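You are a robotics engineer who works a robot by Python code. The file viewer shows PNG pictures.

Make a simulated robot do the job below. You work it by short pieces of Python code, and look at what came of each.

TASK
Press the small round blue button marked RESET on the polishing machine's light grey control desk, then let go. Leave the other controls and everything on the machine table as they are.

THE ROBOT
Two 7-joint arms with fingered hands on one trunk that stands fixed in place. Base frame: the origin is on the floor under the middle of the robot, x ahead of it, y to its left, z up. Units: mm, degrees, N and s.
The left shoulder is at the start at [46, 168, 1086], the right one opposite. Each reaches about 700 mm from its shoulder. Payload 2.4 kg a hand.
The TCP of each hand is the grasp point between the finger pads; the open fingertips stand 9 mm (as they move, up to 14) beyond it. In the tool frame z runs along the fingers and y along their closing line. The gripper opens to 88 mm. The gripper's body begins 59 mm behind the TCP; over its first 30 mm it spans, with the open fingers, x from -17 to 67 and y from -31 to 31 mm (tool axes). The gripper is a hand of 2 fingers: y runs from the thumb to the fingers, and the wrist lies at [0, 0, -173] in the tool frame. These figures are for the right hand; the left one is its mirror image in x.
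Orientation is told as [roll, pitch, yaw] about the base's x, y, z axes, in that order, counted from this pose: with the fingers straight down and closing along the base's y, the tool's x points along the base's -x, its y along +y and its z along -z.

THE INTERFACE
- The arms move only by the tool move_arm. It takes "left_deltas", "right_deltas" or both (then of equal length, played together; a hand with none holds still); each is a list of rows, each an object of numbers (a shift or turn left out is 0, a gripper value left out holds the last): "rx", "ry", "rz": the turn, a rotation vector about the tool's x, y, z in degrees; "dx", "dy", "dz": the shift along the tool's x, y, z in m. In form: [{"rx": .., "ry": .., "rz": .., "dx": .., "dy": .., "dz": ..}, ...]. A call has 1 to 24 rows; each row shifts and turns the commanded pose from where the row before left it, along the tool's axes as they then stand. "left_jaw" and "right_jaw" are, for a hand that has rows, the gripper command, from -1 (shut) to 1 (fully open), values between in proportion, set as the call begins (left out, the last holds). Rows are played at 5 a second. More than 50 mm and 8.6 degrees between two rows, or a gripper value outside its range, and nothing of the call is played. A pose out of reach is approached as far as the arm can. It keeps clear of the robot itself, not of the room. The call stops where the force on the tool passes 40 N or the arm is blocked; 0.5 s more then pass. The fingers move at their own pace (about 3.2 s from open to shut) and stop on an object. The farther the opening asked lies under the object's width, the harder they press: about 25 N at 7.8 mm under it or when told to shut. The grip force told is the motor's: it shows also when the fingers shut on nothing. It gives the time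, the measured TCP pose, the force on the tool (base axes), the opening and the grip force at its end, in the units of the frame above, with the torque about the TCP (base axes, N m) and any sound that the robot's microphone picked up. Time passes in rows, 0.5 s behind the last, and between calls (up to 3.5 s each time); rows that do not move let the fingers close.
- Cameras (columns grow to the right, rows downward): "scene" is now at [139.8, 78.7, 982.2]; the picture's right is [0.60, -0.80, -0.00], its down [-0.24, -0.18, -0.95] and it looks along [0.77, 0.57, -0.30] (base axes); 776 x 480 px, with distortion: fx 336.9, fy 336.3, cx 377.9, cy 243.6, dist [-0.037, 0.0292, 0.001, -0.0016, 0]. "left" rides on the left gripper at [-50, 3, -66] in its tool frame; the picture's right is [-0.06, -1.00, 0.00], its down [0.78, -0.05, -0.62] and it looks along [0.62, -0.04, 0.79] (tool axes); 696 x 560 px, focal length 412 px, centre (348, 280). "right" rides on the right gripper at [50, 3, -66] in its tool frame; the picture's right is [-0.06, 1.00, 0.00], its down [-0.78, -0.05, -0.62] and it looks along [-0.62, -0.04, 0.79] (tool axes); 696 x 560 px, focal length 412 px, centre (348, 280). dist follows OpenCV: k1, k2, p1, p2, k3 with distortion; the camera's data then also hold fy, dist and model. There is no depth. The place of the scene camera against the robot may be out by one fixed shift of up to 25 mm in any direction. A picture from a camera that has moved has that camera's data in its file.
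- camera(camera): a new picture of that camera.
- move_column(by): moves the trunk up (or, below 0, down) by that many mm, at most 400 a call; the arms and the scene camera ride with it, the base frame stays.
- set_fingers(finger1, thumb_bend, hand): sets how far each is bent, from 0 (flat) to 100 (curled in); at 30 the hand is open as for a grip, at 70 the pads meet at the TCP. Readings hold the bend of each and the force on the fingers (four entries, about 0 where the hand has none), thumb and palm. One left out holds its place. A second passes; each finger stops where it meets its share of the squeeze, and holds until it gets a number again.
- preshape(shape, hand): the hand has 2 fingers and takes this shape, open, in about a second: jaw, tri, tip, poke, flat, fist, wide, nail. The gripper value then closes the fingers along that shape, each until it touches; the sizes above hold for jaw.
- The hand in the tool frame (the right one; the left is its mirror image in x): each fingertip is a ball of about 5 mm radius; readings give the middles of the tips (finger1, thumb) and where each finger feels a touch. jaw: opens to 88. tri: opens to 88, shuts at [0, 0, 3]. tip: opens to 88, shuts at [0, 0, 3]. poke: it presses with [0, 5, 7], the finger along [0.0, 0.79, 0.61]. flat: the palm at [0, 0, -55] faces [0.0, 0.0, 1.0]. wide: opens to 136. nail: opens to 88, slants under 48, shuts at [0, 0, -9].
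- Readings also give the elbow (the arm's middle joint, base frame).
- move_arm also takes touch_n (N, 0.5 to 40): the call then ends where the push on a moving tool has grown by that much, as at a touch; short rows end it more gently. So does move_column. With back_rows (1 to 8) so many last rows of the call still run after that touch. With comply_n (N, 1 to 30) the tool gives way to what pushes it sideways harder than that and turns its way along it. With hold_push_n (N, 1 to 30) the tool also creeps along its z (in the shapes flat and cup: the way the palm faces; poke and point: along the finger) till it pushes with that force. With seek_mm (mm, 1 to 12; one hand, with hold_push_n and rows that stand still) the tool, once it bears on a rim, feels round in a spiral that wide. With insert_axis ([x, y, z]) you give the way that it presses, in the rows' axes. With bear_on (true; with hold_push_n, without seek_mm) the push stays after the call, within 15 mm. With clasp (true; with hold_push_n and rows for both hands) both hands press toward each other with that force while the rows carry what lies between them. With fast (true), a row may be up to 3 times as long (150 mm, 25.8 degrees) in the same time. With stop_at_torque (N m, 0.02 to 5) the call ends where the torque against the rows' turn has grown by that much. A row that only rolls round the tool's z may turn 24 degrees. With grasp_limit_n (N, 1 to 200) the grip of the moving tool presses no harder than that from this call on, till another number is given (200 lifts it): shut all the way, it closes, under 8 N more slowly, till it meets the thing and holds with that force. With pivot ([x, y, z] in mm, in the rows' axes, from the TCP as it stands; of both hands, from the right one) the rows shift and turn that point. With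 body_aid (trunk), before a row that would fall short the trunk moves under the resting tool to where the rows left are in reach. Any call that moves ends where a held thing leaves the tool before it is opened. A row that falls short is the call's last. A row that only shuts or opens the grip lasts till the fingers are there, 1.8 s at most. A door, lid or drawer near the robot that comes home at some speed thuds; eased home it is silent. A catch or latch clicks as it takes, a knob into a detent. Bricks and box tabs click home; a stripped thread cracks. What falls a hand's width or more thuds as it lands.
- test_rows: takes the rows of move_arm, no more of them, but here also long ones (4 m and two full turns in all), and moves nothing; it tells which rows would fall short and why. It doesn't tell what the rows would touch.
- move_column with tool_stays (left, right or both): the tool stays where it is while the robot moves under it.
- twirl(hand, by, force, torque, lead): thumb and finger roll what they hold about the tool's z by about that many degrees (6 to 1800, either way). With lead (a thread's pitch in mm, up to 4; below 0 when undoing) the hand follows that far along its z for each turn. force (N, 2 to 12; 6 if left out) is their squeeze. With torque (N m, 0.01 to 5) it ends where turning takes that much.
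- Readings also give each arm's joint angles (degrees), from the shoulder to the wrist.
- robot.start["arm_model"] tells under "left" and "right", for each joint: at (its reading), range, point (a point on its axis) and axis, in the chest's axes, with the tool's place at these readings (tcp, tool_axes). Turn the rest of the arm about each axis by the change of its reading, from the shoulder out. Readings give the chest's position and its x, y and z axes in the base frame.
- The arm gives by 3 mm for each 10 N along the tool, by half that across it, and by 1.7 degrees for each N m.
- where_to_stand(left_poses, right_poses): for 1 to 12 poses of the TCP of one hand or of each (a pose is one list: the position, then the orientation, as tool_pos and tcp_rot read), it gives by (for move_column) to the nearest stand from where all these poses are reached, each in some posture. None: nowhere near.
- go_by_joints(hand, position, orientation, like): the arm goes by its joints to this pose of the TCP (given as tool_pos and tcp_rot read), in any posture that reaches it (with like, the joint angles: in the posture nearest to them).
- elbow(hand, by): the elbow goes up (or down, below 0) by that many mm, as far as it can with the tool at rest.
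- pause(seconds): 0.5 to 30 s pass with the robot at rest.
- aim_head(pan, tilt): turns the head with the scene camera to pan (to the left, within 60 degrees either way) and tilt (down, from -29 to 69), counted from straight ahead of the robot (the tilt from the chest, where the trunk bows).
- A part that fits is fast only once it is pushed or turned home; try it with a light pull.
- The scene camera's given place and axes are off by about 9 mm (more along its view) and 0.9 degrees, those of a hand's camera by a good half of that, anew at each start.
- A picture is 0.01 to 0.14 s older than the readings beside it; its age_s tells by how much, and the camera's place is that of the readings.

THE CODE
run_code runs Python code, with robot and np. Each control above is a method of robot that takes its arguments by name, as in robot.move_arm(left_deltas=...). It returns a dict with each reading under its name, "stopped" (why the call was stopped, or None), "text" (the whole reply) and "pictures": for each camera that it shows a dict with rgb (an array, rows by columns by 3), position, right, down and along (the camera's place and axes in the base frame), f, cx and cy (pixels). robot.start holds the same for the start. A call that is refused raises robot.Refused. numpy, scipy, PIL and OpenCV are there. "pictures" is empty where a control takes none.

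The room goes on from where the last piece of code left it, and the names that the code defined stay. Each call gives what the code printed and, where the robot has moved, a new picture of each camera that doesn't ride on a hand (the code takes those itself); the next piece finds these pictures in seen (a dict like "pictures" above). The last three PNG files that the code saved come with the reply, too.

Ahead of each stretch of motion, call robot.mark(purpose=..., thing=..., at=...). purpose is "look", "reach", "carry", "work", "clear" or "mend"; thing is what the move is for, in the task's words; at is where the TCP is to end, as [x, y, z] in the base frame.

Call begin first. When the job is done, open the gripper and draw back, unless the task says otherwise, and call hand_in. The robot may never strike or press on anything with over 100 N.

Request:
begin()

```text
The code runs in /workdir/runs/start0.
time_s: 0.0
left_tool_pos: [335.0, 363.1, 1016.6]
left_tcp_rot: [-0.1, 0.1, -0.1]
left_wrist_force: [-0.2, 0.2, 0.1]
left_wrist_torque: [0.01, -0.01, 0.01]
left_gripper_width: 87.8
left_gripper_force: 0.0
left_shape: jaw
left_bend: [30.0, 30.0]
left_finger forces: [0.1, 0.1, 0.0, 0.0, 0.1, 0.1]
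left_fingertips: [[0.1, 48.9, 2.9], [-0.4, -49.9, 3.1]]
left_joint angles: [78.5, 80.1, -47.4, 105.1, 93.8, -115.1, 114.8]
left_elbow: [114.6, 430.1, 1081.6]
right_tool_pos: [356.5, 35.9, 1026.2]
right_tcp_rot: [0.0, 0.0, 0.1]
right_wrist_force: [0.0, -0.9, 1.3]
right_wrist_torque: [-0.01, -0.01, 0.01]
right_gripper_width: 87.8
right_gripper_force: 0.0
right_shape: jaw
right_bend: [30.0, 30.0]
right_finger forces: [0.1, 0.0, 0.1, 0.0, 0.1, 0.0]
right_fingertips: [[0.3, 49.0, 4.3], [-0.2, -49.1, 3.6]]
right_joint angles: [95.0, 9.9, -64.5, 97.7, 92.4, -115.3, -2.1]
right_elbow: [315.2, -188.4, 1093.5]
trunk travel left (down, up): [-316.0, 534.0]
chest position: [30.4, 1.7, 1087.8]
chest axes: [[0.9941, 0.0002, -0.1081], [-0.0004, 1.0, -0.0017], [0.1081, 0.0017, 0.9941]]
head pan, tilt: [36.6, 17.5]
at 0 s; pictures: scene
```

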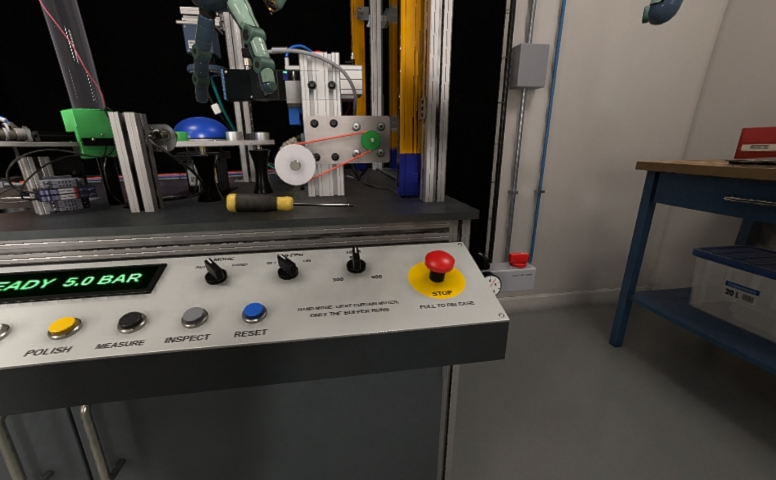

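```python
from PIL import Image
print(robot.start.keys())
P={}
for c in ['scene','left','right']:
    r=robot.camera(camera=c)
    p=r['pictures'][c]; P[c]=p
    print(c,{k:v for k,v in p.items() if k!='rgb'})
    im=Image.fromarray(p['rgb'])
    if c=='scene': im=im.resize((1552,960),Image.LANCZOS)
    im.save(c+'0.png')
print(robot.start['arm_model'])
```

```text
dict_keys(['stopped', 'text', 'time_s', 'left_tool_pos', 'left_tcp_rot', 'left_wrist_force', 'left_wrist_torque', 'left_gripper_width', 'left_gripper_force', 'left_shape', 'left_bend', 'left_finger forces', 'left_fingertips', 'left_joint angles', 'left_elbow', 'right_tool_pos', 'right_tcp_rot', 'right_wrist_force', 'right_wrist_torque', 'right_gripper_width', 'right_gripper_force', 'right_shape', 'right_bend', 'right_finger forces', 'right_fingertips', 'right_joint angles', 'right_elbow', 'trunk travel left (down, up)', 'chest position', 'chest axes', 'head pan, tilt', 'pictures', 'arm_model'])
scene {'position': array([139.8,  78.7, 982.2]), 'right': array([ 5.959e-01, -8.030e-01, -7.000e-04]), 'down': array([-0.2443, -0.1804, -0.9528]), 'along': array([ 0.765 ,  0.5679, -0.3037]), 'f': 336.9, 'cx': 377.9, 'cy': 243.6, 'fy': 336.3, 'dist': array([-0.037 ,  0.0292,  0.001 , -0.0016,  0.    ]), 'model': 'radial', 'age_s': 0.021}
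left {'position': array([ 384.7,  366.9, 1083.9]), 'right': array([ 6.370e-02, -9.979e-01, -3.000e-04]), 'down': array([-0.7833, -0.0503,  0.6197]), 'along': array([-0.6184, -0.0393, -0.7849]), 'f': 412.1, 'cx': 348.0, 'cy': 280.0, 'age_s': 0.023}
right {'position': array([ 305.8,   38.1, 1091.4]), 'right': array([ 0.0595,  0.9983, -0.0011]), 'down': array([ 0.7853, -0.0462,  0.6173]), 'along': array([ 0.6162, -0.0376, -0.7867]), 'f': 412.1, 'cx': 348.0, 'cy': 280.0, 'age_s': 0.042}
{'left': {'at': [78.52, 80.06, -47.44, 105.1, 93.78, -115.1, 114.78], 'range': [[-66.0, 170.0], [-23.0, 147.0], [-147.0, 147.0], [2.0, 144.0], [-164.0, 164.0], [-115.0, 115.0], [-172.0, 172.0]], 'point': [[16.2, 101.9, 0.3], [16.2, 166.0, 0.4], [29.9, 245.9, -2.2], [85.1, 428.9, 6.0], [157.2, 423.7, 49.7], [288.0, 359.2, 136.5], [294.1, 359.3, 81.9]], 'axis': [[0.0002, -1.0, -0.0017], [0.1957, -0.0016, 0.9807], [-0.1691, -0.9851, 0.0322], [0.5091, -0.1153, -0.8529], [-0.7707, 0.3801, -0.5114], [-0.4159, -0.9081, -0.0482], [-0.1102, -0.0023, 0.9939]], 'slides': [False, False, False, False, False, False, False], 'tcp': [307.1, 359.6, -35.5], 'tool_axes': [[-0.9939, -0.0004, -0.1102], [-0.0007, 1.0, 0.0023], [0.1102, 0.0023, -0.9939]]}, 'right': {'at': [95.02, 9.95, -64.47, 97.68, 92.39, -115.26, -2.05], 'range': [[-66.0, 170.0], [-23.0, 147.0], [-147.0, 147.0], [2.0, 144.0], [-164.0, 164.0], [-115.0, 115.0], [-172.0, 172.0]], 'point': [[16.2, -105.5, -0.1], [16.3, -169.6, -0.2], [95.8, -183.6, 7.1], [284.7, -191.9, 36.2], [310.5, -121.2, 74.5], [307.8, 32.1, 147.3], [313.8, 32.1, 92.6]], 'axis': [[0.0002, -1.0, -0.0017], [0.091, 0.0017, -0.9959], [0.9809, -0.1727, 0.0893], [-0.1562, -0.4259, 0.8912], [-0.0162, 0.9032, 0.4288], [0.9933, -0.0347, 0.1106], [0.1107, 0.0014, -0.9938]], 'slides': [False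, False, False, False, False, False, False], 'tcp': [326.9, 32.3, -24.7], 'tool_axes': [[-0.9938, -0.0011, -0.1107], [-0.0013, 1.0, 0.0013], [0.1107, 0.0014, -0.9938]]}}
at 0 s; pictures: scene0.png, left0.png, right0.png
```

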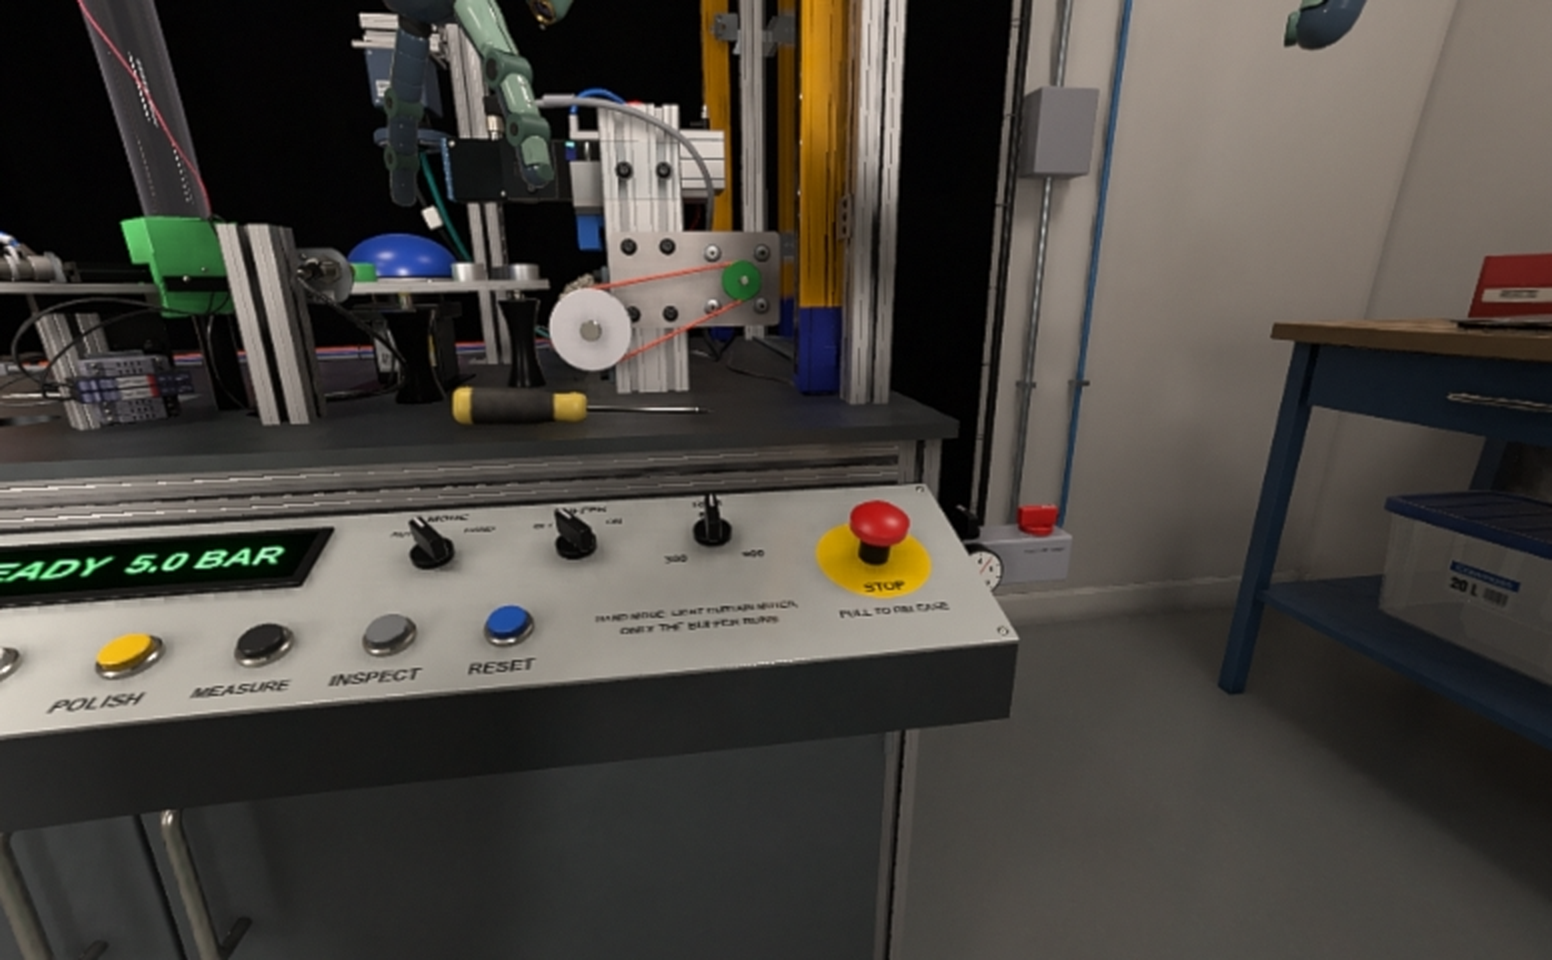

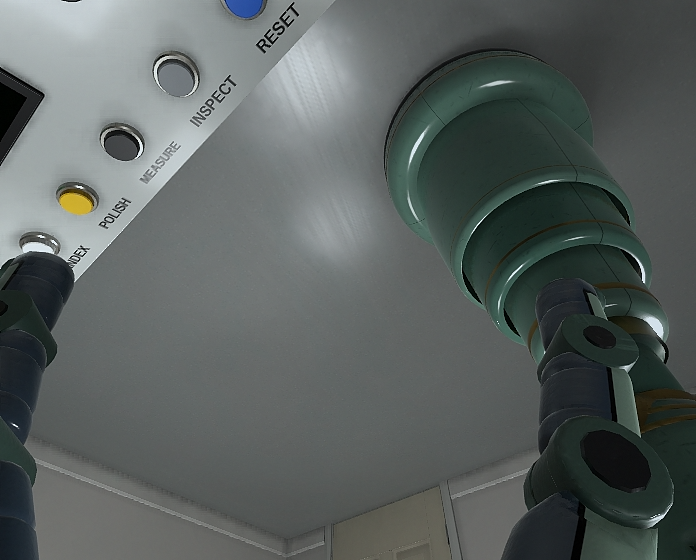

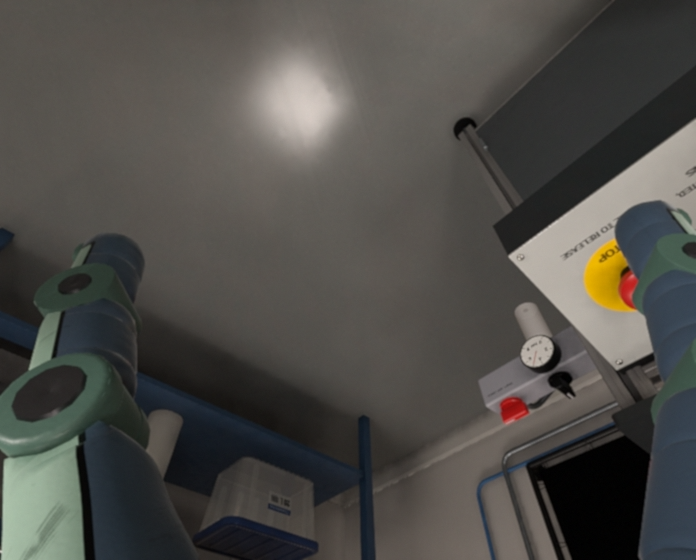

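```python
import cv2
def ray(p,u,v):
    if 'dist' in p:
        K=np.array([[p['f'],0,p['cx']],[0,p['fy'],p['cy']],[0,0,1]])
        x,y=cv2.undistortPoints(np.array([[[u,v]]],float),K,p['dist'])[0,0]
    else: x,y=(u-p['cx'])/p['f'],(v-p['cy'])/p['f']
    d=p['along']+x*p['right']+y*p['down']
    return np.array(p['position'],float),d/np.linalg.norm(d)
def tri(rs):
    A=np.zeros((3,3));b=np.zeros(3)
    for o,d in rs:
        M=np.eye(3)-np.outer(d,d);A+=M;b+=M@o
    x=np.linalg.solve(A,b)
    return x,[np.linalg.norm(np.cross(x-o,d)) for o,d in rs]
def crop(p,box,s,name):
    im=Image.fromarray(p['rgb']).crop(box); im.resize((im.width*s,im.height*s),Image.BICUBIC).save(name)
crop(P['scene'],(30,280,290,370),6,'a.png')
crop(P['left'],(0,0,320,280),4,'b.png')
for n,s,l in [('pol',(62.3,324.5),(76,202)),('mea',(130,319.5),(121,146)),('ins',(193,315),(175.5,78)),('res',(254,310),(244,-1))]:
    print(n,tri([ray(P['scene'],*s),ray(P['left'],*l)]))
for n,s,l in [('screw front',(501,315),(521,257)),('screw back',(460,244.5),(620,362)),('corner',(509,320),(508,256))]:
    print(n,tri([ray(P['scene'],*s),ray(P['right'],*l)]))
print('disp corner',tri([ray(P['scene'],151,292.5),ray(P['left'],45,95)]))
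```

```text
pol (array([200.69677748, 591.06229975, 766.2612028 ]), [np.float64(3.45126344302158), np.float64(3.451263443021458)])
mea (array([252.75467444, 539.08899942, 766.38587355]), [np.float64(3.732264037980557), np.float64(3.7322640379805407)])
ins (array([304.98543281, 486.993044  , 766.85418356]), [np.float64(4.212093327708408), np.float64(4.212093327708508)])
res (array([355.99323404, 433.09781116, 769.94116161]), [np.float64(3.2373438640711143), np.float64(3.237343864071041)])
screw front (array([540.30892946, 184.02544212, 766.51048589]), [np.float64(5.3857882931683685), np.float64(5.385788293168371)])
screw back (array([639.62160337, 286.07779828, 816.14427787]), [np.float64(4.14512911262876), np.float64(4.145129112628539)])
corner (array([541.81393453, 173.65552896, 761.88703236]), [np.float64(5.185153335853498), np.float64(5.185153335853551)])
disp corner (array([291.39093238, 576.15699633, 777.3809618 ]), [np.float64(3.2083809364493128), np.float64(3.2083809364491636)])
at 0 s; pictures: a.png, b.png
```

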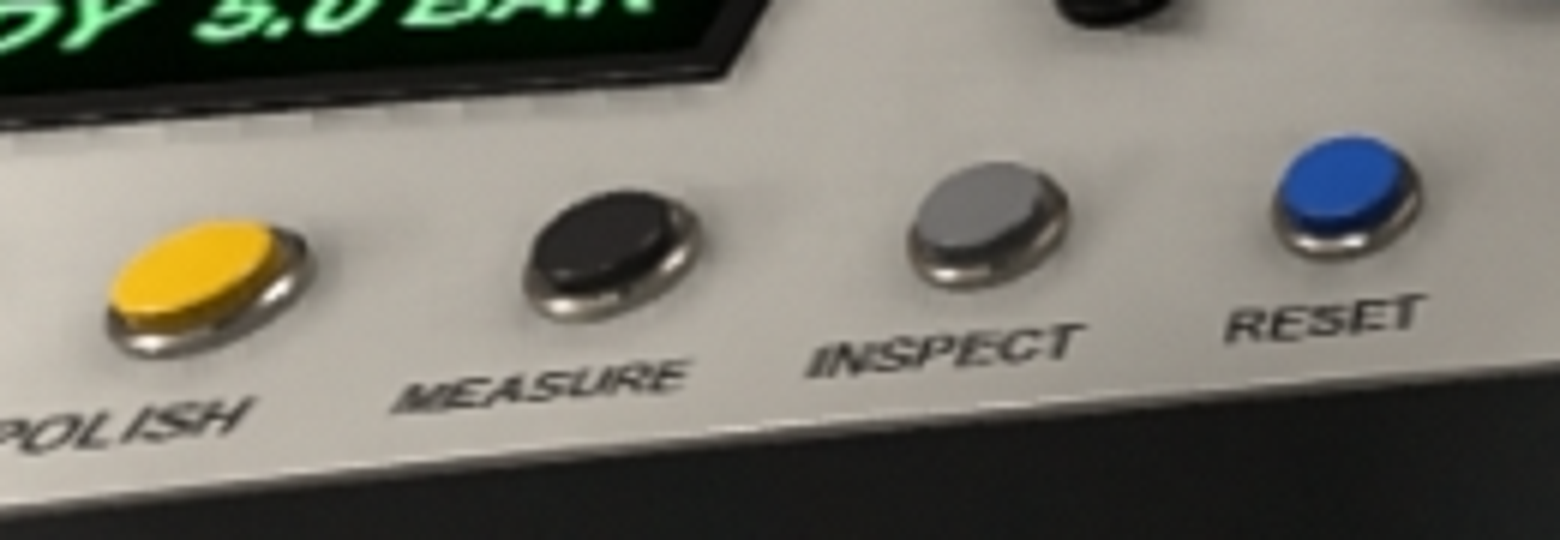

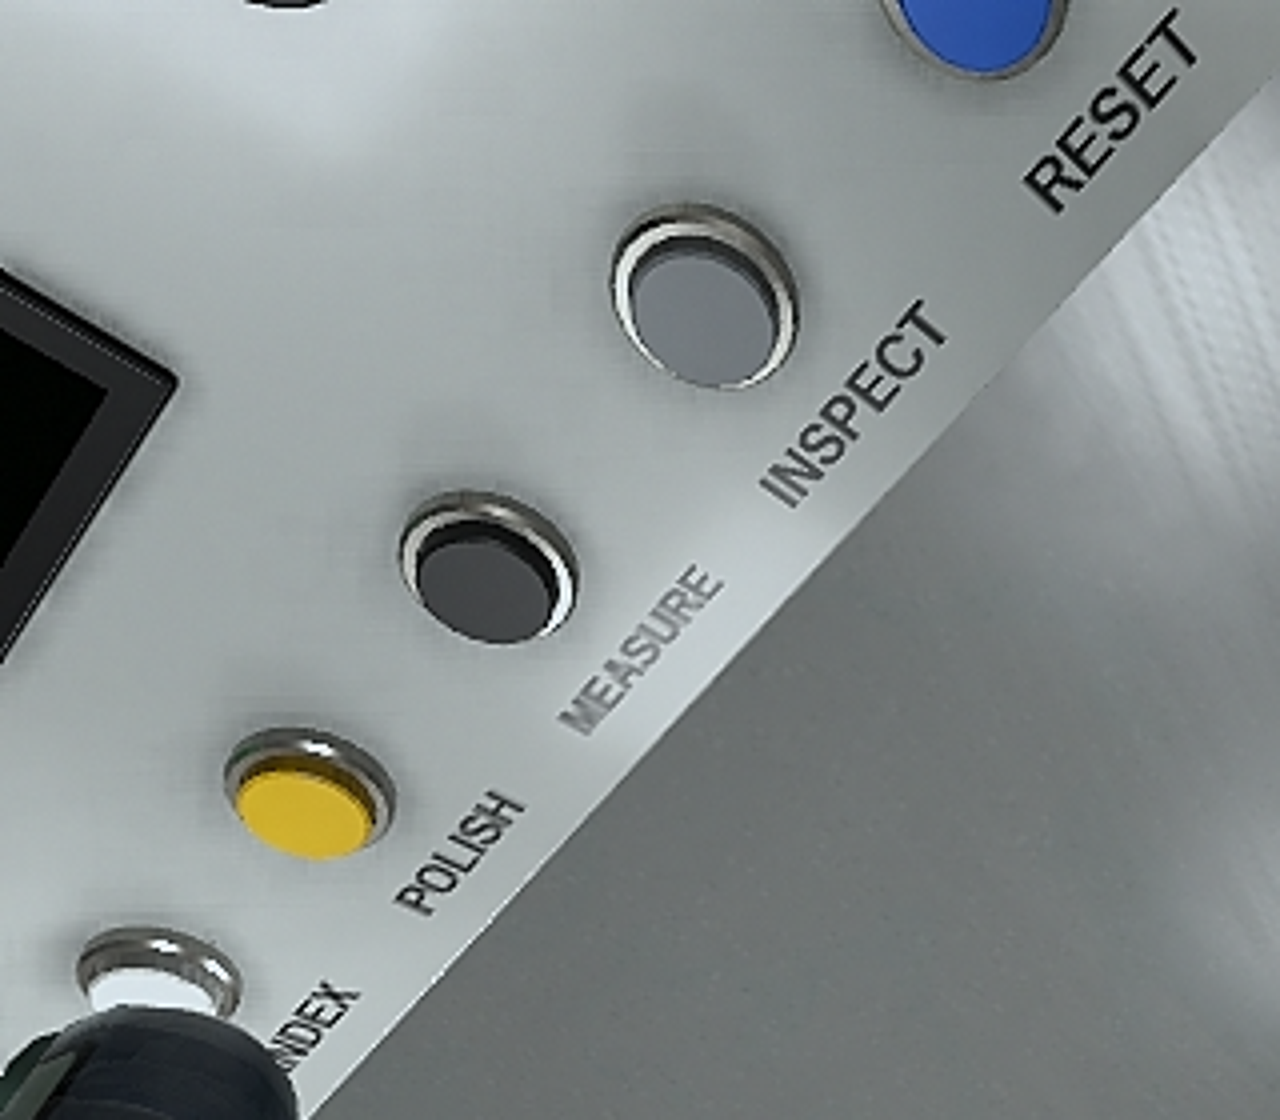

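```python
from scipy.spatial.transform import Rotation as Rot
R0=np.diag([-1.,1,-1])
def Rof(rpy): return Rot.from_euler('xyz',rpy,degrees=True).as_matrix()@R0
def rpyof(R): return Rot.from_matrix(R@R0).as_euler('xyz',degrees=True)
def rows(p0,Ra,p1,Rb,n,ease=True):
    w=Rot.from_matrix(Ra.T@Rb).as_rotvec(); out=[]
    t=np.linspace(0,1,n+1); s=(1-np.cos(np.pi*t))/2 if ease else t
    for a,b in zip(s[:-1],s[1:]):
        R=Ra@Rot.from_rotvec(w*a).as_matrix()
        d=R.T@((np.array(p1)-np.array(p0))*(b-a))/1000; r=np.degrees(w*(b-a))
        out.append(dict(dx=float(d[0]),dy=float(d[1]),dz=float(d[2]),rx=float(r[0]),ry=float(r[1]),rz=float(r[2])))
    return out
B=np.array([357,435,767.]); sl=np.radians(19.5)
N=np.array([-np.sin(sl)*.7071,-np.sin(sl)*.7071,np.cos(sl)])
st=robot.start
p0=np.array(st['left_tool_pos']);Ra=Rof(st['left_tcp_rot'])
ax=np.cross(Ra[:,2],-N); Rb=Rot.from_rotvec(ax/np.linalg.norm(ax)*np.arcsin(np.linalg.norm(ax))).as_matrix()@Ra
tip=np.array([0,5,8.])
p1=B+80*N-Rb@tip
print(p1,rpyof(Rb))
rw=rows(p0,Ra,p1,Rb,9)
print(robot.test_rows(left_deltas=rw+[dict(dz=0.045),dict(dz=0.045)])['text'])
```

```text
[336.36385561 409.37258594 848.77022908] [ 14.0811754  -13.62833138  -1.79096241]
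every row is in reach
left fingertips at the last pose, as now bent (base frame): [[356.0, 478.0, 774.0], [359.0, 382.0, 750.0]]
at 0 s; pictures: scene
```

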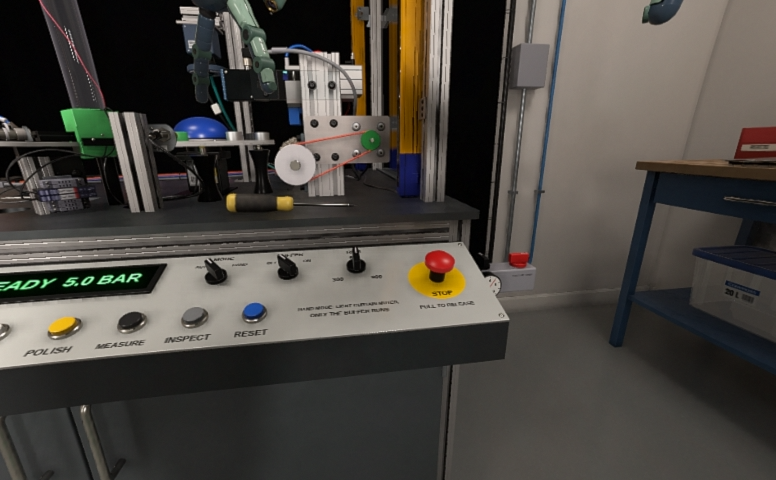

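```python
robot.mark(purpose="reach",thing="blue RESET button",at=[float(x) for x in p1])
r=robot.preshape(shape='poke',hand='left'); print(r['text'])
r=robot.move_arm(left_deltas=rw); print(r['text'])
r1=r
L1=robot.camera(camera='left')['pictures']['left']
Image.fromarray(L1['rgb']).resize((1392,1120),Image.BICUBIC).save('l1.png')
print({k:v for k,v in L1.items() if k!='rgb'})
```

```text
time_s: 1.6
left_tool_pos: [334.7, 362.9, 1016.6]
left_tcp_rot: [-0.1, 0.1, -0.1]
left_wrist_force: [-0.5, 0.6, -1.0]
left_wrist_torque: [0.04, 0.0, -0.02]
left_gripper_width: 0.3
left_gripper_force: 0.1
left_shape: poke
left_bend: [78.0, 89.0]
left_finger forces: [0.0, 0.0, 0.0, 0.0, 0.0, 0.0]
left_fingertips: [[-0.2, 8.0, -19.1], [-0.6, -0.7, 3.8]]
left_joint angles: [78.5, 80.1, -47.4, 105.1, 93.9, -115.1, 114.8]
left_elbow: [115.6, 431.8, 1083.4]
right_tool_pos: [356.2, 35.7, 1026.5]
right_tcp_rot: [-0.1, 0.1, 0.1]
right_wrist_force: [-0.7, 0.1, -0.2]
right_wrist_torque: [0.02, 0.01, 0.02]
right_gripper_width: 87.8
right_gripper_force: 0.1
right_shape: jaw
right_bend: [30.0, 30.0]
right_finger forces: [0.1, 0.0, 0.0, 0.0, 0.1, 0.1]
right_fingertips: [[0.3, 49.0, 4.3], [-0.2, -49.1, 3.6]]
right_joint angles: [95.1, 9.9, -64.5, 97.7, 92.5, -115.3, -2.0]
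right_elbow: [315.2, -188.4, 1093.5]
trunk travel left (down, up): [-316.0, 534.0]
chest position: [30.4, 1.7, 1087.8]
chest axes: [[0.9941, -0.0002, -0.1081], [0.0, 1.0, -0.0017], [0.1081, 0.0017, 0.9941]]
head pan, tilt: [36.6, 17.5]
time_s: 4.7
left_tool_pos: [335.4, 408.4, 850.0]
left_tcp_rot: [14.1, -13.7, -1.6]
left_wrist_force: [-1.1, -0.3, 0.9]
left_wrist_torque: [0.01, -0.04, 0.01]
left_gripper_width: 0.3
left_gripper_force: 0.1
left_shape: poke
left_bend: [80.0, 34.0]
left_finger forces: [0.0, 0.1, 0.0, 0.0, 0.1, 0.0]
left_fingertips: [[-0.2, 8.4, -21.6], [-0.6, -0.7, 3.8]]
left_joint angles: [53.6, 92.9, -64.9, 116.0, 64.1, -67.7, 121.1]
left_elbow: [62.2, 439.7, 1088.1]
right_tool_pos: [356.2, 35.8, 1026.5]
right_tcp_rot: [-0.1, 0.1, 0.1]
right_wrist_force: [0.7, 0.0, 0.1]
right_wrist_torque: [0.02, 0.02, -0.01]
right_gripper_width: 87.8
right_gripper_force: 0.1
right_shape: jaw
right_bend: [30.0, 30.0]
right_finger forces: [0.0, 0.1, 0.1, 0.0, 0.0, 0.0]
right_fingertips: [[0.3, 49.0, 4.3], [-0.2, -49.1, 3.6]]
right_joint angles: [95.1, 9.9, -64.5, 97.6, 92.5, -115.3, -2.1]
right_elbow: [315.2, -188.4, 1093.5]
left joints allow a turn about the tool's z of: [290.0, -50.0]
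trunk travel left (down, up): [-316.0, 534.0]
chest position: [30.1, 1.8, 1087.8]
chest axes: [[0.9942, -0.0002, -0.1079], [0.0, 1.0, -0.0017], [0.1079, 0.0017, 0.9942]]
head pan, tilt: [36.6, 17.5]
{'position': array([368.8, 395.1, 924.6]), 'right': array([ 0.0893, -0.9708, -0.2227]), 'down': array([-0.9064, -0.172 ,  0.3859]), 'along': array([-0.4129,  0.1674, -0.8953]), 'f': 412.1, 'cx': 348.0, 'cy': 280.0, 'age_s': 0.034}
at 5 s; pictures: scene, l1.png
```

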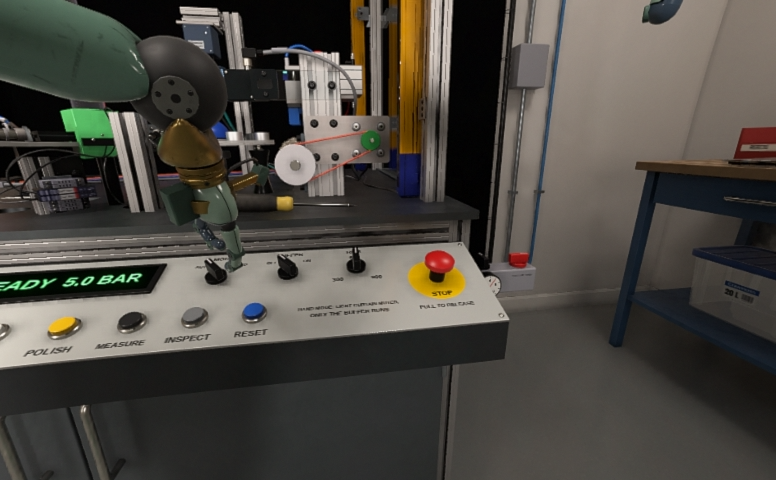

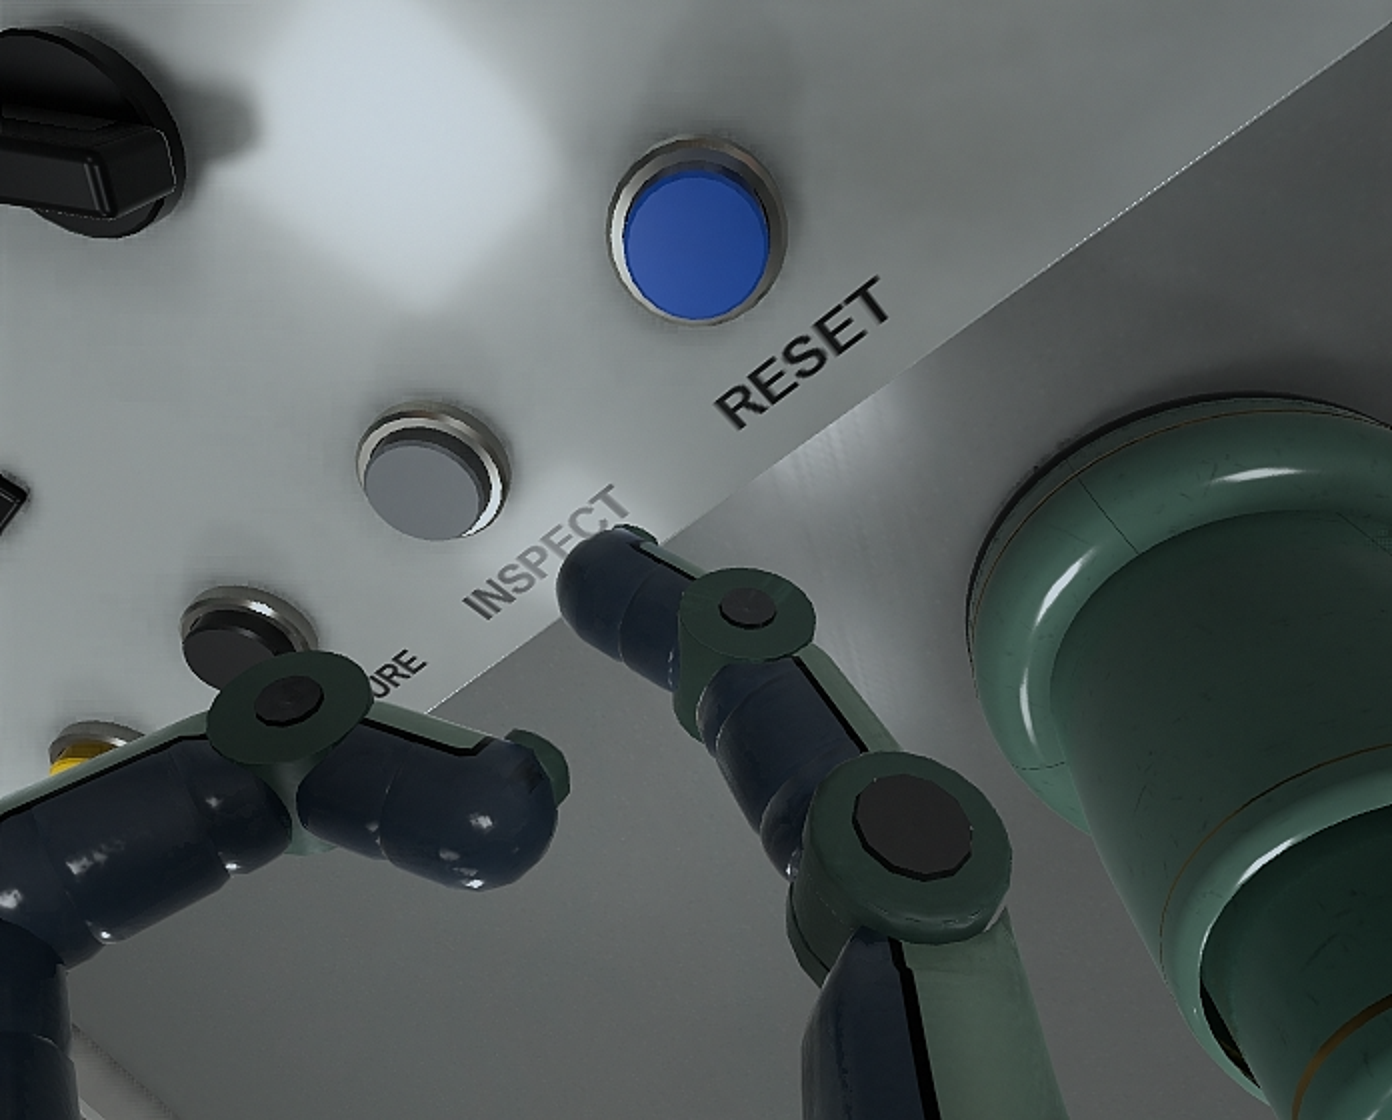

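```python
crop(L1,(290,55,410,175),8,'a.png')
pts={}
for n,s,l,l1 in [('ins',(193,315),(175.8,78.7),(212,244.5)),('res',(254,310),(244,-2),(347.5,124)),('Rfoot',(234.5,337),(264.3,53),(370,214.5)),('disp',(151,292.5),(44.7,95),(14,247.5)),('Ifoot',(165,343),(197.5,126.5),(242,309.5))]:
    a=tri([ray(P['left'],*l),ray(L1,*l1)]);b=tri([ray(P['scene'],*s),ray(P['left'],*l),ray(L1,*l1)])
    print(n,np.round(a[0],1),np.round(a[1],1),np.round(b[0],1),np.round(b[1],1))
def proj(p,X):
    d=X-p['position'];z=d@p['along'];return p['cx']+p['f']*(d@p['right'])/z,p['cy']+p['f']*(d@p['down'])/z
Rc=Rof(r1['left_tcp_rot']);pc=np.array(r1['left_tool_pos'])
for t in r1['left_fingertips']:
    X=pc+Rc@np.array(t); print(X,np.array(proj(L1,X))*2,proj(seen['scene'],X))
o,d=ray(L1,347.5,124)
for z in (760,765,770,775): 
    X=o+d*(z-o[2])/d[2]; print(X,Rc.T@(X-pc))
crop(seen['scene'],(180,200,300,340),8,'b.png')
```

```text
ins [313.2 474.  791.9] [1.3 1.3] [303.9 486.2 768.2] [3.3 4.9 1.7]
res [354.6 442.6 713.2] [0.1 0.1] [356.9 431.9 769.9] [4.7 2.4 2.5]
Rfoot [334.4 414.4 799.2] [0.8 0.8] [321.7 423.3 751.6] [4.6 3.9 2.7]
disp [299.6 559.3 798.4] [0.9 0.9] [291.1 576.6 779.9] [2.4 4.8 4. ]
Ifoot [278.8 469.4 778.1] [1.2 1.2] [264.9 481.  751.1] [2.3 4.9 2.8]
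[330.23067129 411.43035829 872.38872416] [599.34094998 711.24702038] (np.float64(237.22924076686533), np.float64(241.83408913243798))
[336.90249629 408.60495438 846.39576657] [710.05402612 525.37226441] (np.float64(247.00658353172102), np.float64(262.8816994474901))
[357.75011869 432.04616675 760.        ] [ 0.25111638  0.97756357 95.69561284]
[358.0857773  430.92386521 765.        ] [-1.28950098  1.06084154 90.79747132]
[358.42143591 429.80156366 770.        ] [-2.83011834  1.14411951 85.89932979]
[358.75709451 428.67926212 775.        ] [-4.37073569  1.22739748 81.00118827]
at 5 s; pictures: a.png, b.png
```

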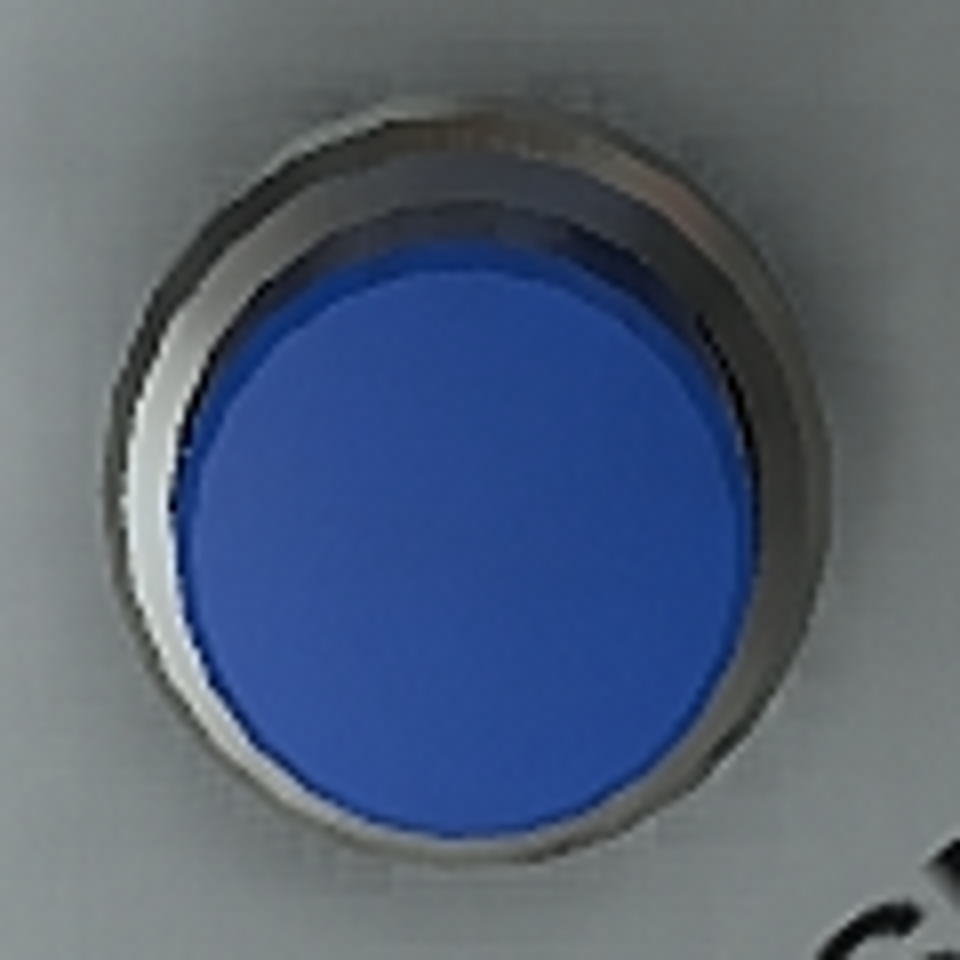

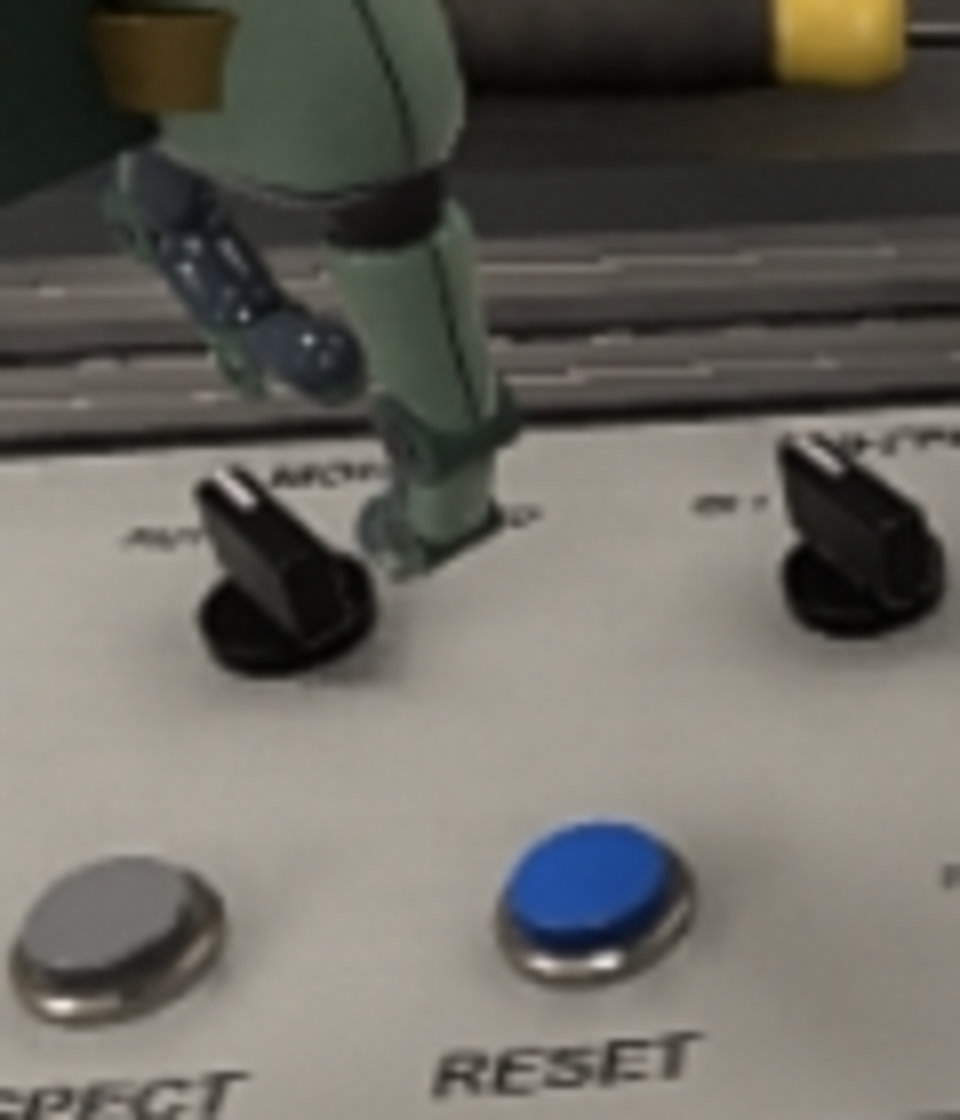

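```python
Rs=Rof(st['left_tcp_rot']);ps=np.array(st['left_tool_pos'])
for t in st['left_fingertips']:
    X=ps+Rs@np.array(t); print(np.round(proj(P['left'],X),1),np.round(proj(P['scene'],X),1))
Rr=Rof(st['right_tcp_rot']);pr=np.array(st['right_tool_pos'])
for t in st['right_fingertips']:
    X=pr+Rr@np.array(t); print(np.round(proj(P['right'],X),1),np.round(proj(P['scene'],X),1))
S1=seen['scene']
def cr(p,box,s,g=0.6):
    a=(255*(p['rgb']/255.)**g).astype(np.uint8)
    im=Image.fromarray(a).crop(box); return im.resize((im.width*s,im.height*s),Image.BICUBIC)
def sheet(ims,name,nc=2):
    w,h=ims[0].size; o=Image.new('RGB',(w*nc,h*((len(ims)+nc-1)//nc)))
    for i,m in enumerate(ims): o.paste(m,((i%nc)*w,(i//nc)*h))
    o.save(name)
sheet([cr(P['left'],(0,230,120,350),5),cr(P['left'],(510,250,630,370),5),cr(L1,(180,340,300,460),5),cr(L1,(260,240,380,360),5)],'a.png')
sheet([cr(P['scene'],(170,60,230,120),10),cr(P['scene'],(240,50,300,110),10),cr(P['scene'],(630,0,690,60),10),cr(S1,(195,225,255,285),10)],'b.png')
sheet([cr(P['right'],(50,210,170,330),5),cr(P['right'],(576,180,696,300),5)],'c.png')
```

```text
[112.2 246.3] [222.9 102.6]
[584.8 269.8] [289.3  95.7]
[592.5 252.7] [643.9  46.6]
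[121.4 279.7] [1051.7   -5. ]
at 5 s; pictures: a.png, b.png, c.png
```

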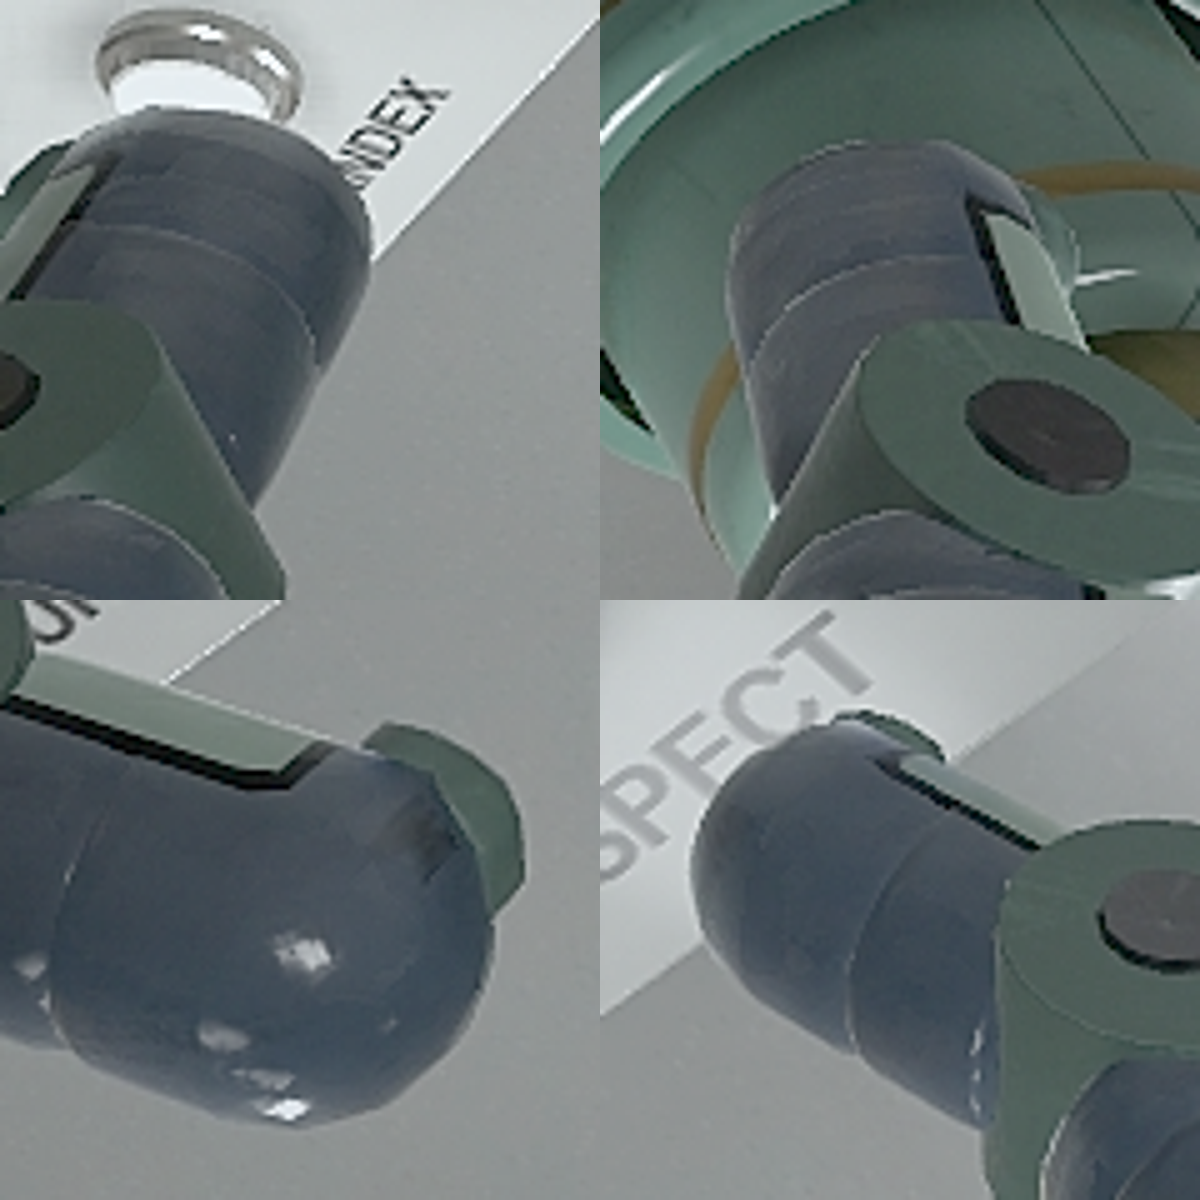

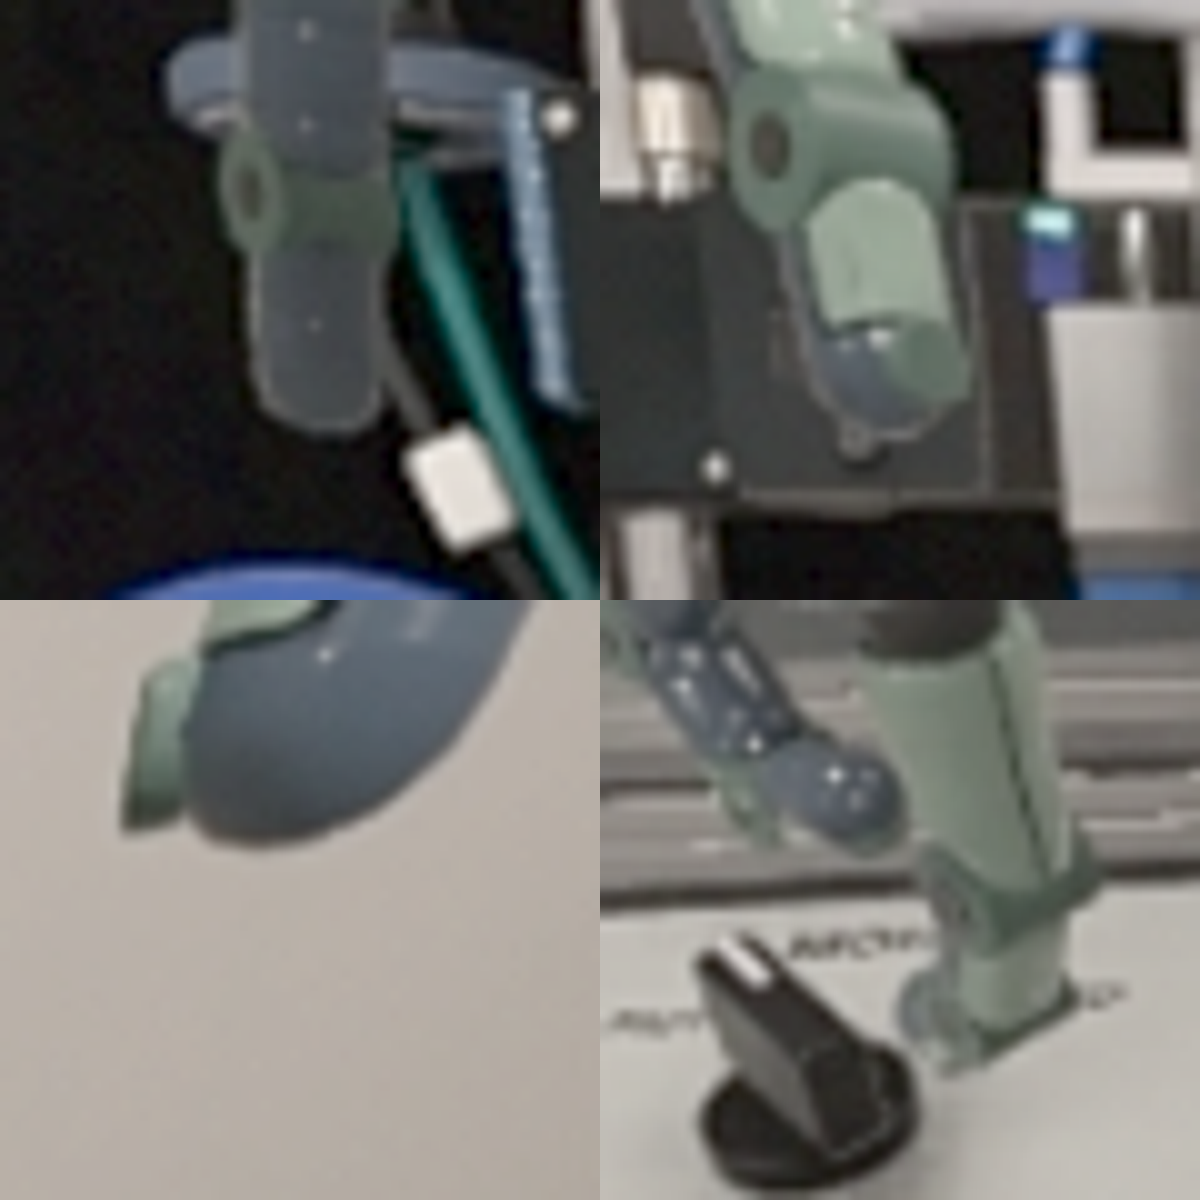

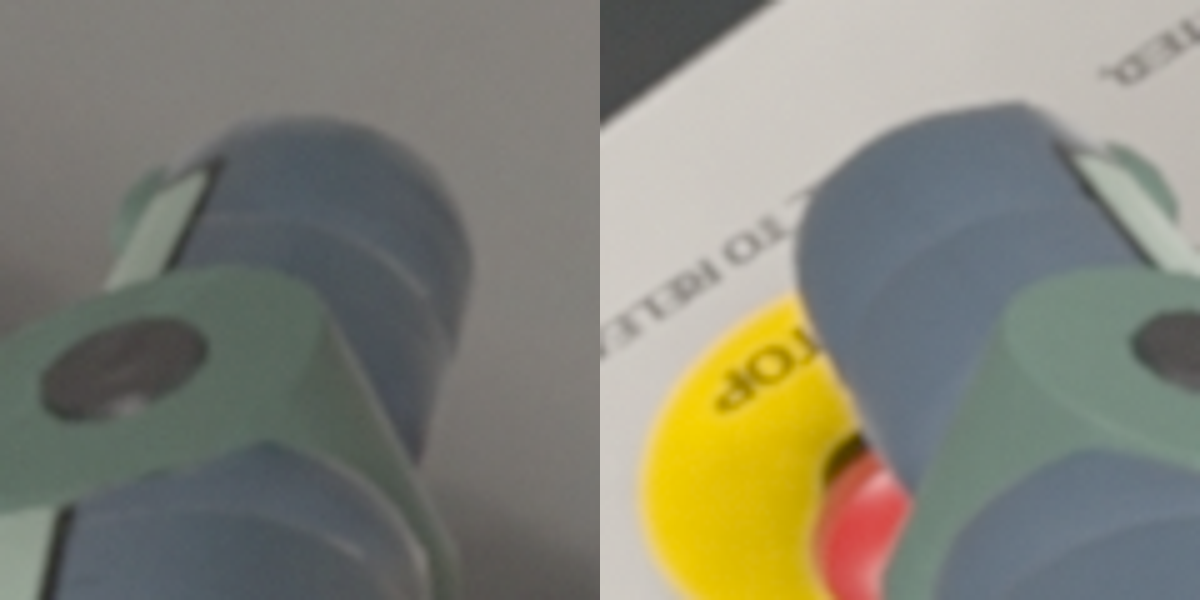

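```python
from scipy.optimize import least_squares
views={'s0':(P['scene'],0),'s1':(S1,0),'l0':(P['left'],1),'l1':(L1,1),'r0':(P['right'],2)}
def projc(p,e,X):
    M=np.array([p['right'],p['down'],p['along']]); x=Rot.from_rotvec(np.radians(e[3:])).apply(M@(X-p['position'])-e[:3])
    if 'dist' in p:
        K=np.array([[p['f'],0,p['cx']],[0,p['fy'],p['cy']],[0,0,1]])
        return cv2.projectPoints(x[None],np.zeros(3),np.zeros(3),K,p['dist'])[0].ravel()
    return np.array([p['cx']+p['f']*x[0]/x[2],p['cy']+p['f']*x[1]/x[2]])
T0=[ps+Rs@np.array(t) for t in st['left_fingertips']];T1=[pc+Rc@np.array(t) for t in r1['left_fingertips']];TR=[pr+Rr@np.array(t) for t in st['right_fingertips']]
known=[('l0',T0[0],(41,281),6),('l0',T0[1],(565,306),6),('l1',T1[0],(241,407),6),('l1',T1[1],(305,293),5),
('s0',T0[0],(201.7,97),1.5),('s0',T0[1],(268,87.5),1.5),('s0',TR[0],(659,14),4),('s1',T1[0],(220,245),1.5),('s1',T1[1],(230,266.5),1.5),
('r0',TR[1],(111,263),6),('r0',TR[0],(650,231),6)]
feat={'res':{'s0':(253.8,310),'l0':(244,-2),'l1':(348,123.7)},'ins':{'s0':(193,313.8),'l0':(175.8,78.7),'l1':(212,244.5)},
'mea':{'s0':(130,319),'l0':(121,147)},'pol':{'s0':(62,324.5),'l0':(75.5,203)},
'R':{'s0':(234.5,337),'l0':(264.3,53),'l1':(370,214.5)},'disp':{'s0':(151,292.5),'l0':(44.7,95),'l1':(14,247.5)},'I':{'s0':(165,342.8),'l0':(197.5,126.5),'l1':(242,309.5)},
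'sf':{'s0':(501,315),'r0':(521,257)},'sb':{'s0':(460,244.5),'r0':(620,362)}}
names=list(feat)
def fit():
    names=list(feat)
    x0=np.concatenate([np.zeros(18)]+[tri([ray(views[v][0],*uv) for v,uv in feat[n].items()])[0] for n in names])
    def res(x):
        E=x[:18].reshape(3,6);o=[E[0]/[15,15,15,.6,.6,.6],E[1]/[5,5,5,.5,.5,.5],E[2]/[5,5,5,.5,.5,.5]]
        for v,X,uv,s in known:o.append((projc(views[v][0],E[views[v][1]],X)-uv)/s)
        for i,n in enumerate(names):
            for v,uv in feat[n].items():o.append((projc(views[v][0],E[views[v][1]],x[18+3*i:21+3*i])-uv)/(2.5 if (n,v)==('res','l0') else 1))
        return np.concatenate(o)
    s=least_squares(res,x0);print(np.round(s.x[:18].reshape(3,6),1),s.cost);print(np.round(s.fun[18:],1))
    C=np.linalg.inv(s.jac.T@s.jac)
    F={n:s.x[18+3*i:21+3*i] for i,n in enumerate(names)}
    for n in F:print(n,np.round(F[n],1))
    print('sd',np.sqrt(np.diag(C))[18:21]);return F,s.x[:18].reshape(3,6)
F,E=fit()
print('in tool',Rc.T@(F['res']-pc))
Q=np.array([F[n] for n in ['R','I','disp','sf','sb']]);print(np.linalg.svd(Q-Q.mean(0))[2][2],N)
```

```text
[[10.3 -0.2 23.  -0.3  0.1 -0.3]
 [ 8.5 -6.   7.1 -0.3  0.1  0.1]
 [-3.6  3.1 10.1  0.   0.2 -0. ]] 12.13718787253878
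[ 0.8 -0.7 -0.4 -0.7 -1.2  0.3  1.3  0.3  0.   0.2  0.1 -0.4  0.2  0.5
 -0.5 -0.3  0.1  0.2  0.2  0.  -0.3  0.1 -0.1 -0.  -0.1 -0.7  0.   0.2
  0.6  0.2 -0.1  0.3 -0.1 -0.   0.1  0.  -0.   0.1  0.1  0.1 -0.1  0.1
  0.1 -0.   0.4  0.2 -0.2 -0.2 -0.2  0.1 -0.1 -0.8  0.   0.5 -0.5 -0.4
 -0.2  0.2  0.3 -0.3  0.   0.   0.   0.  -0.1 -0.1 -0.1 -0. ]
res [363.7 419.3 779.8]
ins [315.6 468.2 780. ]
mea [266.9 516.8 779.5]
pol [218.3 565.6 779.2]
R [331.4 411.9 762.1]
disp [303.  551.8 789. ]
I [279.3 465.  762.2]
sf [544.4 180.6 769. ]
sb [643.7 280.7 815.6]
sd [0.70695112 0.8272069  1.83210539]
in tool [-10.58829105  -6.88116145  75.46595566]
[ 0.2474469   0.21165246 -0.94550159] [-0.23603483 -0.23603483  0.94264149]
at 5 s; pictures: none, as the robot has not moved
```

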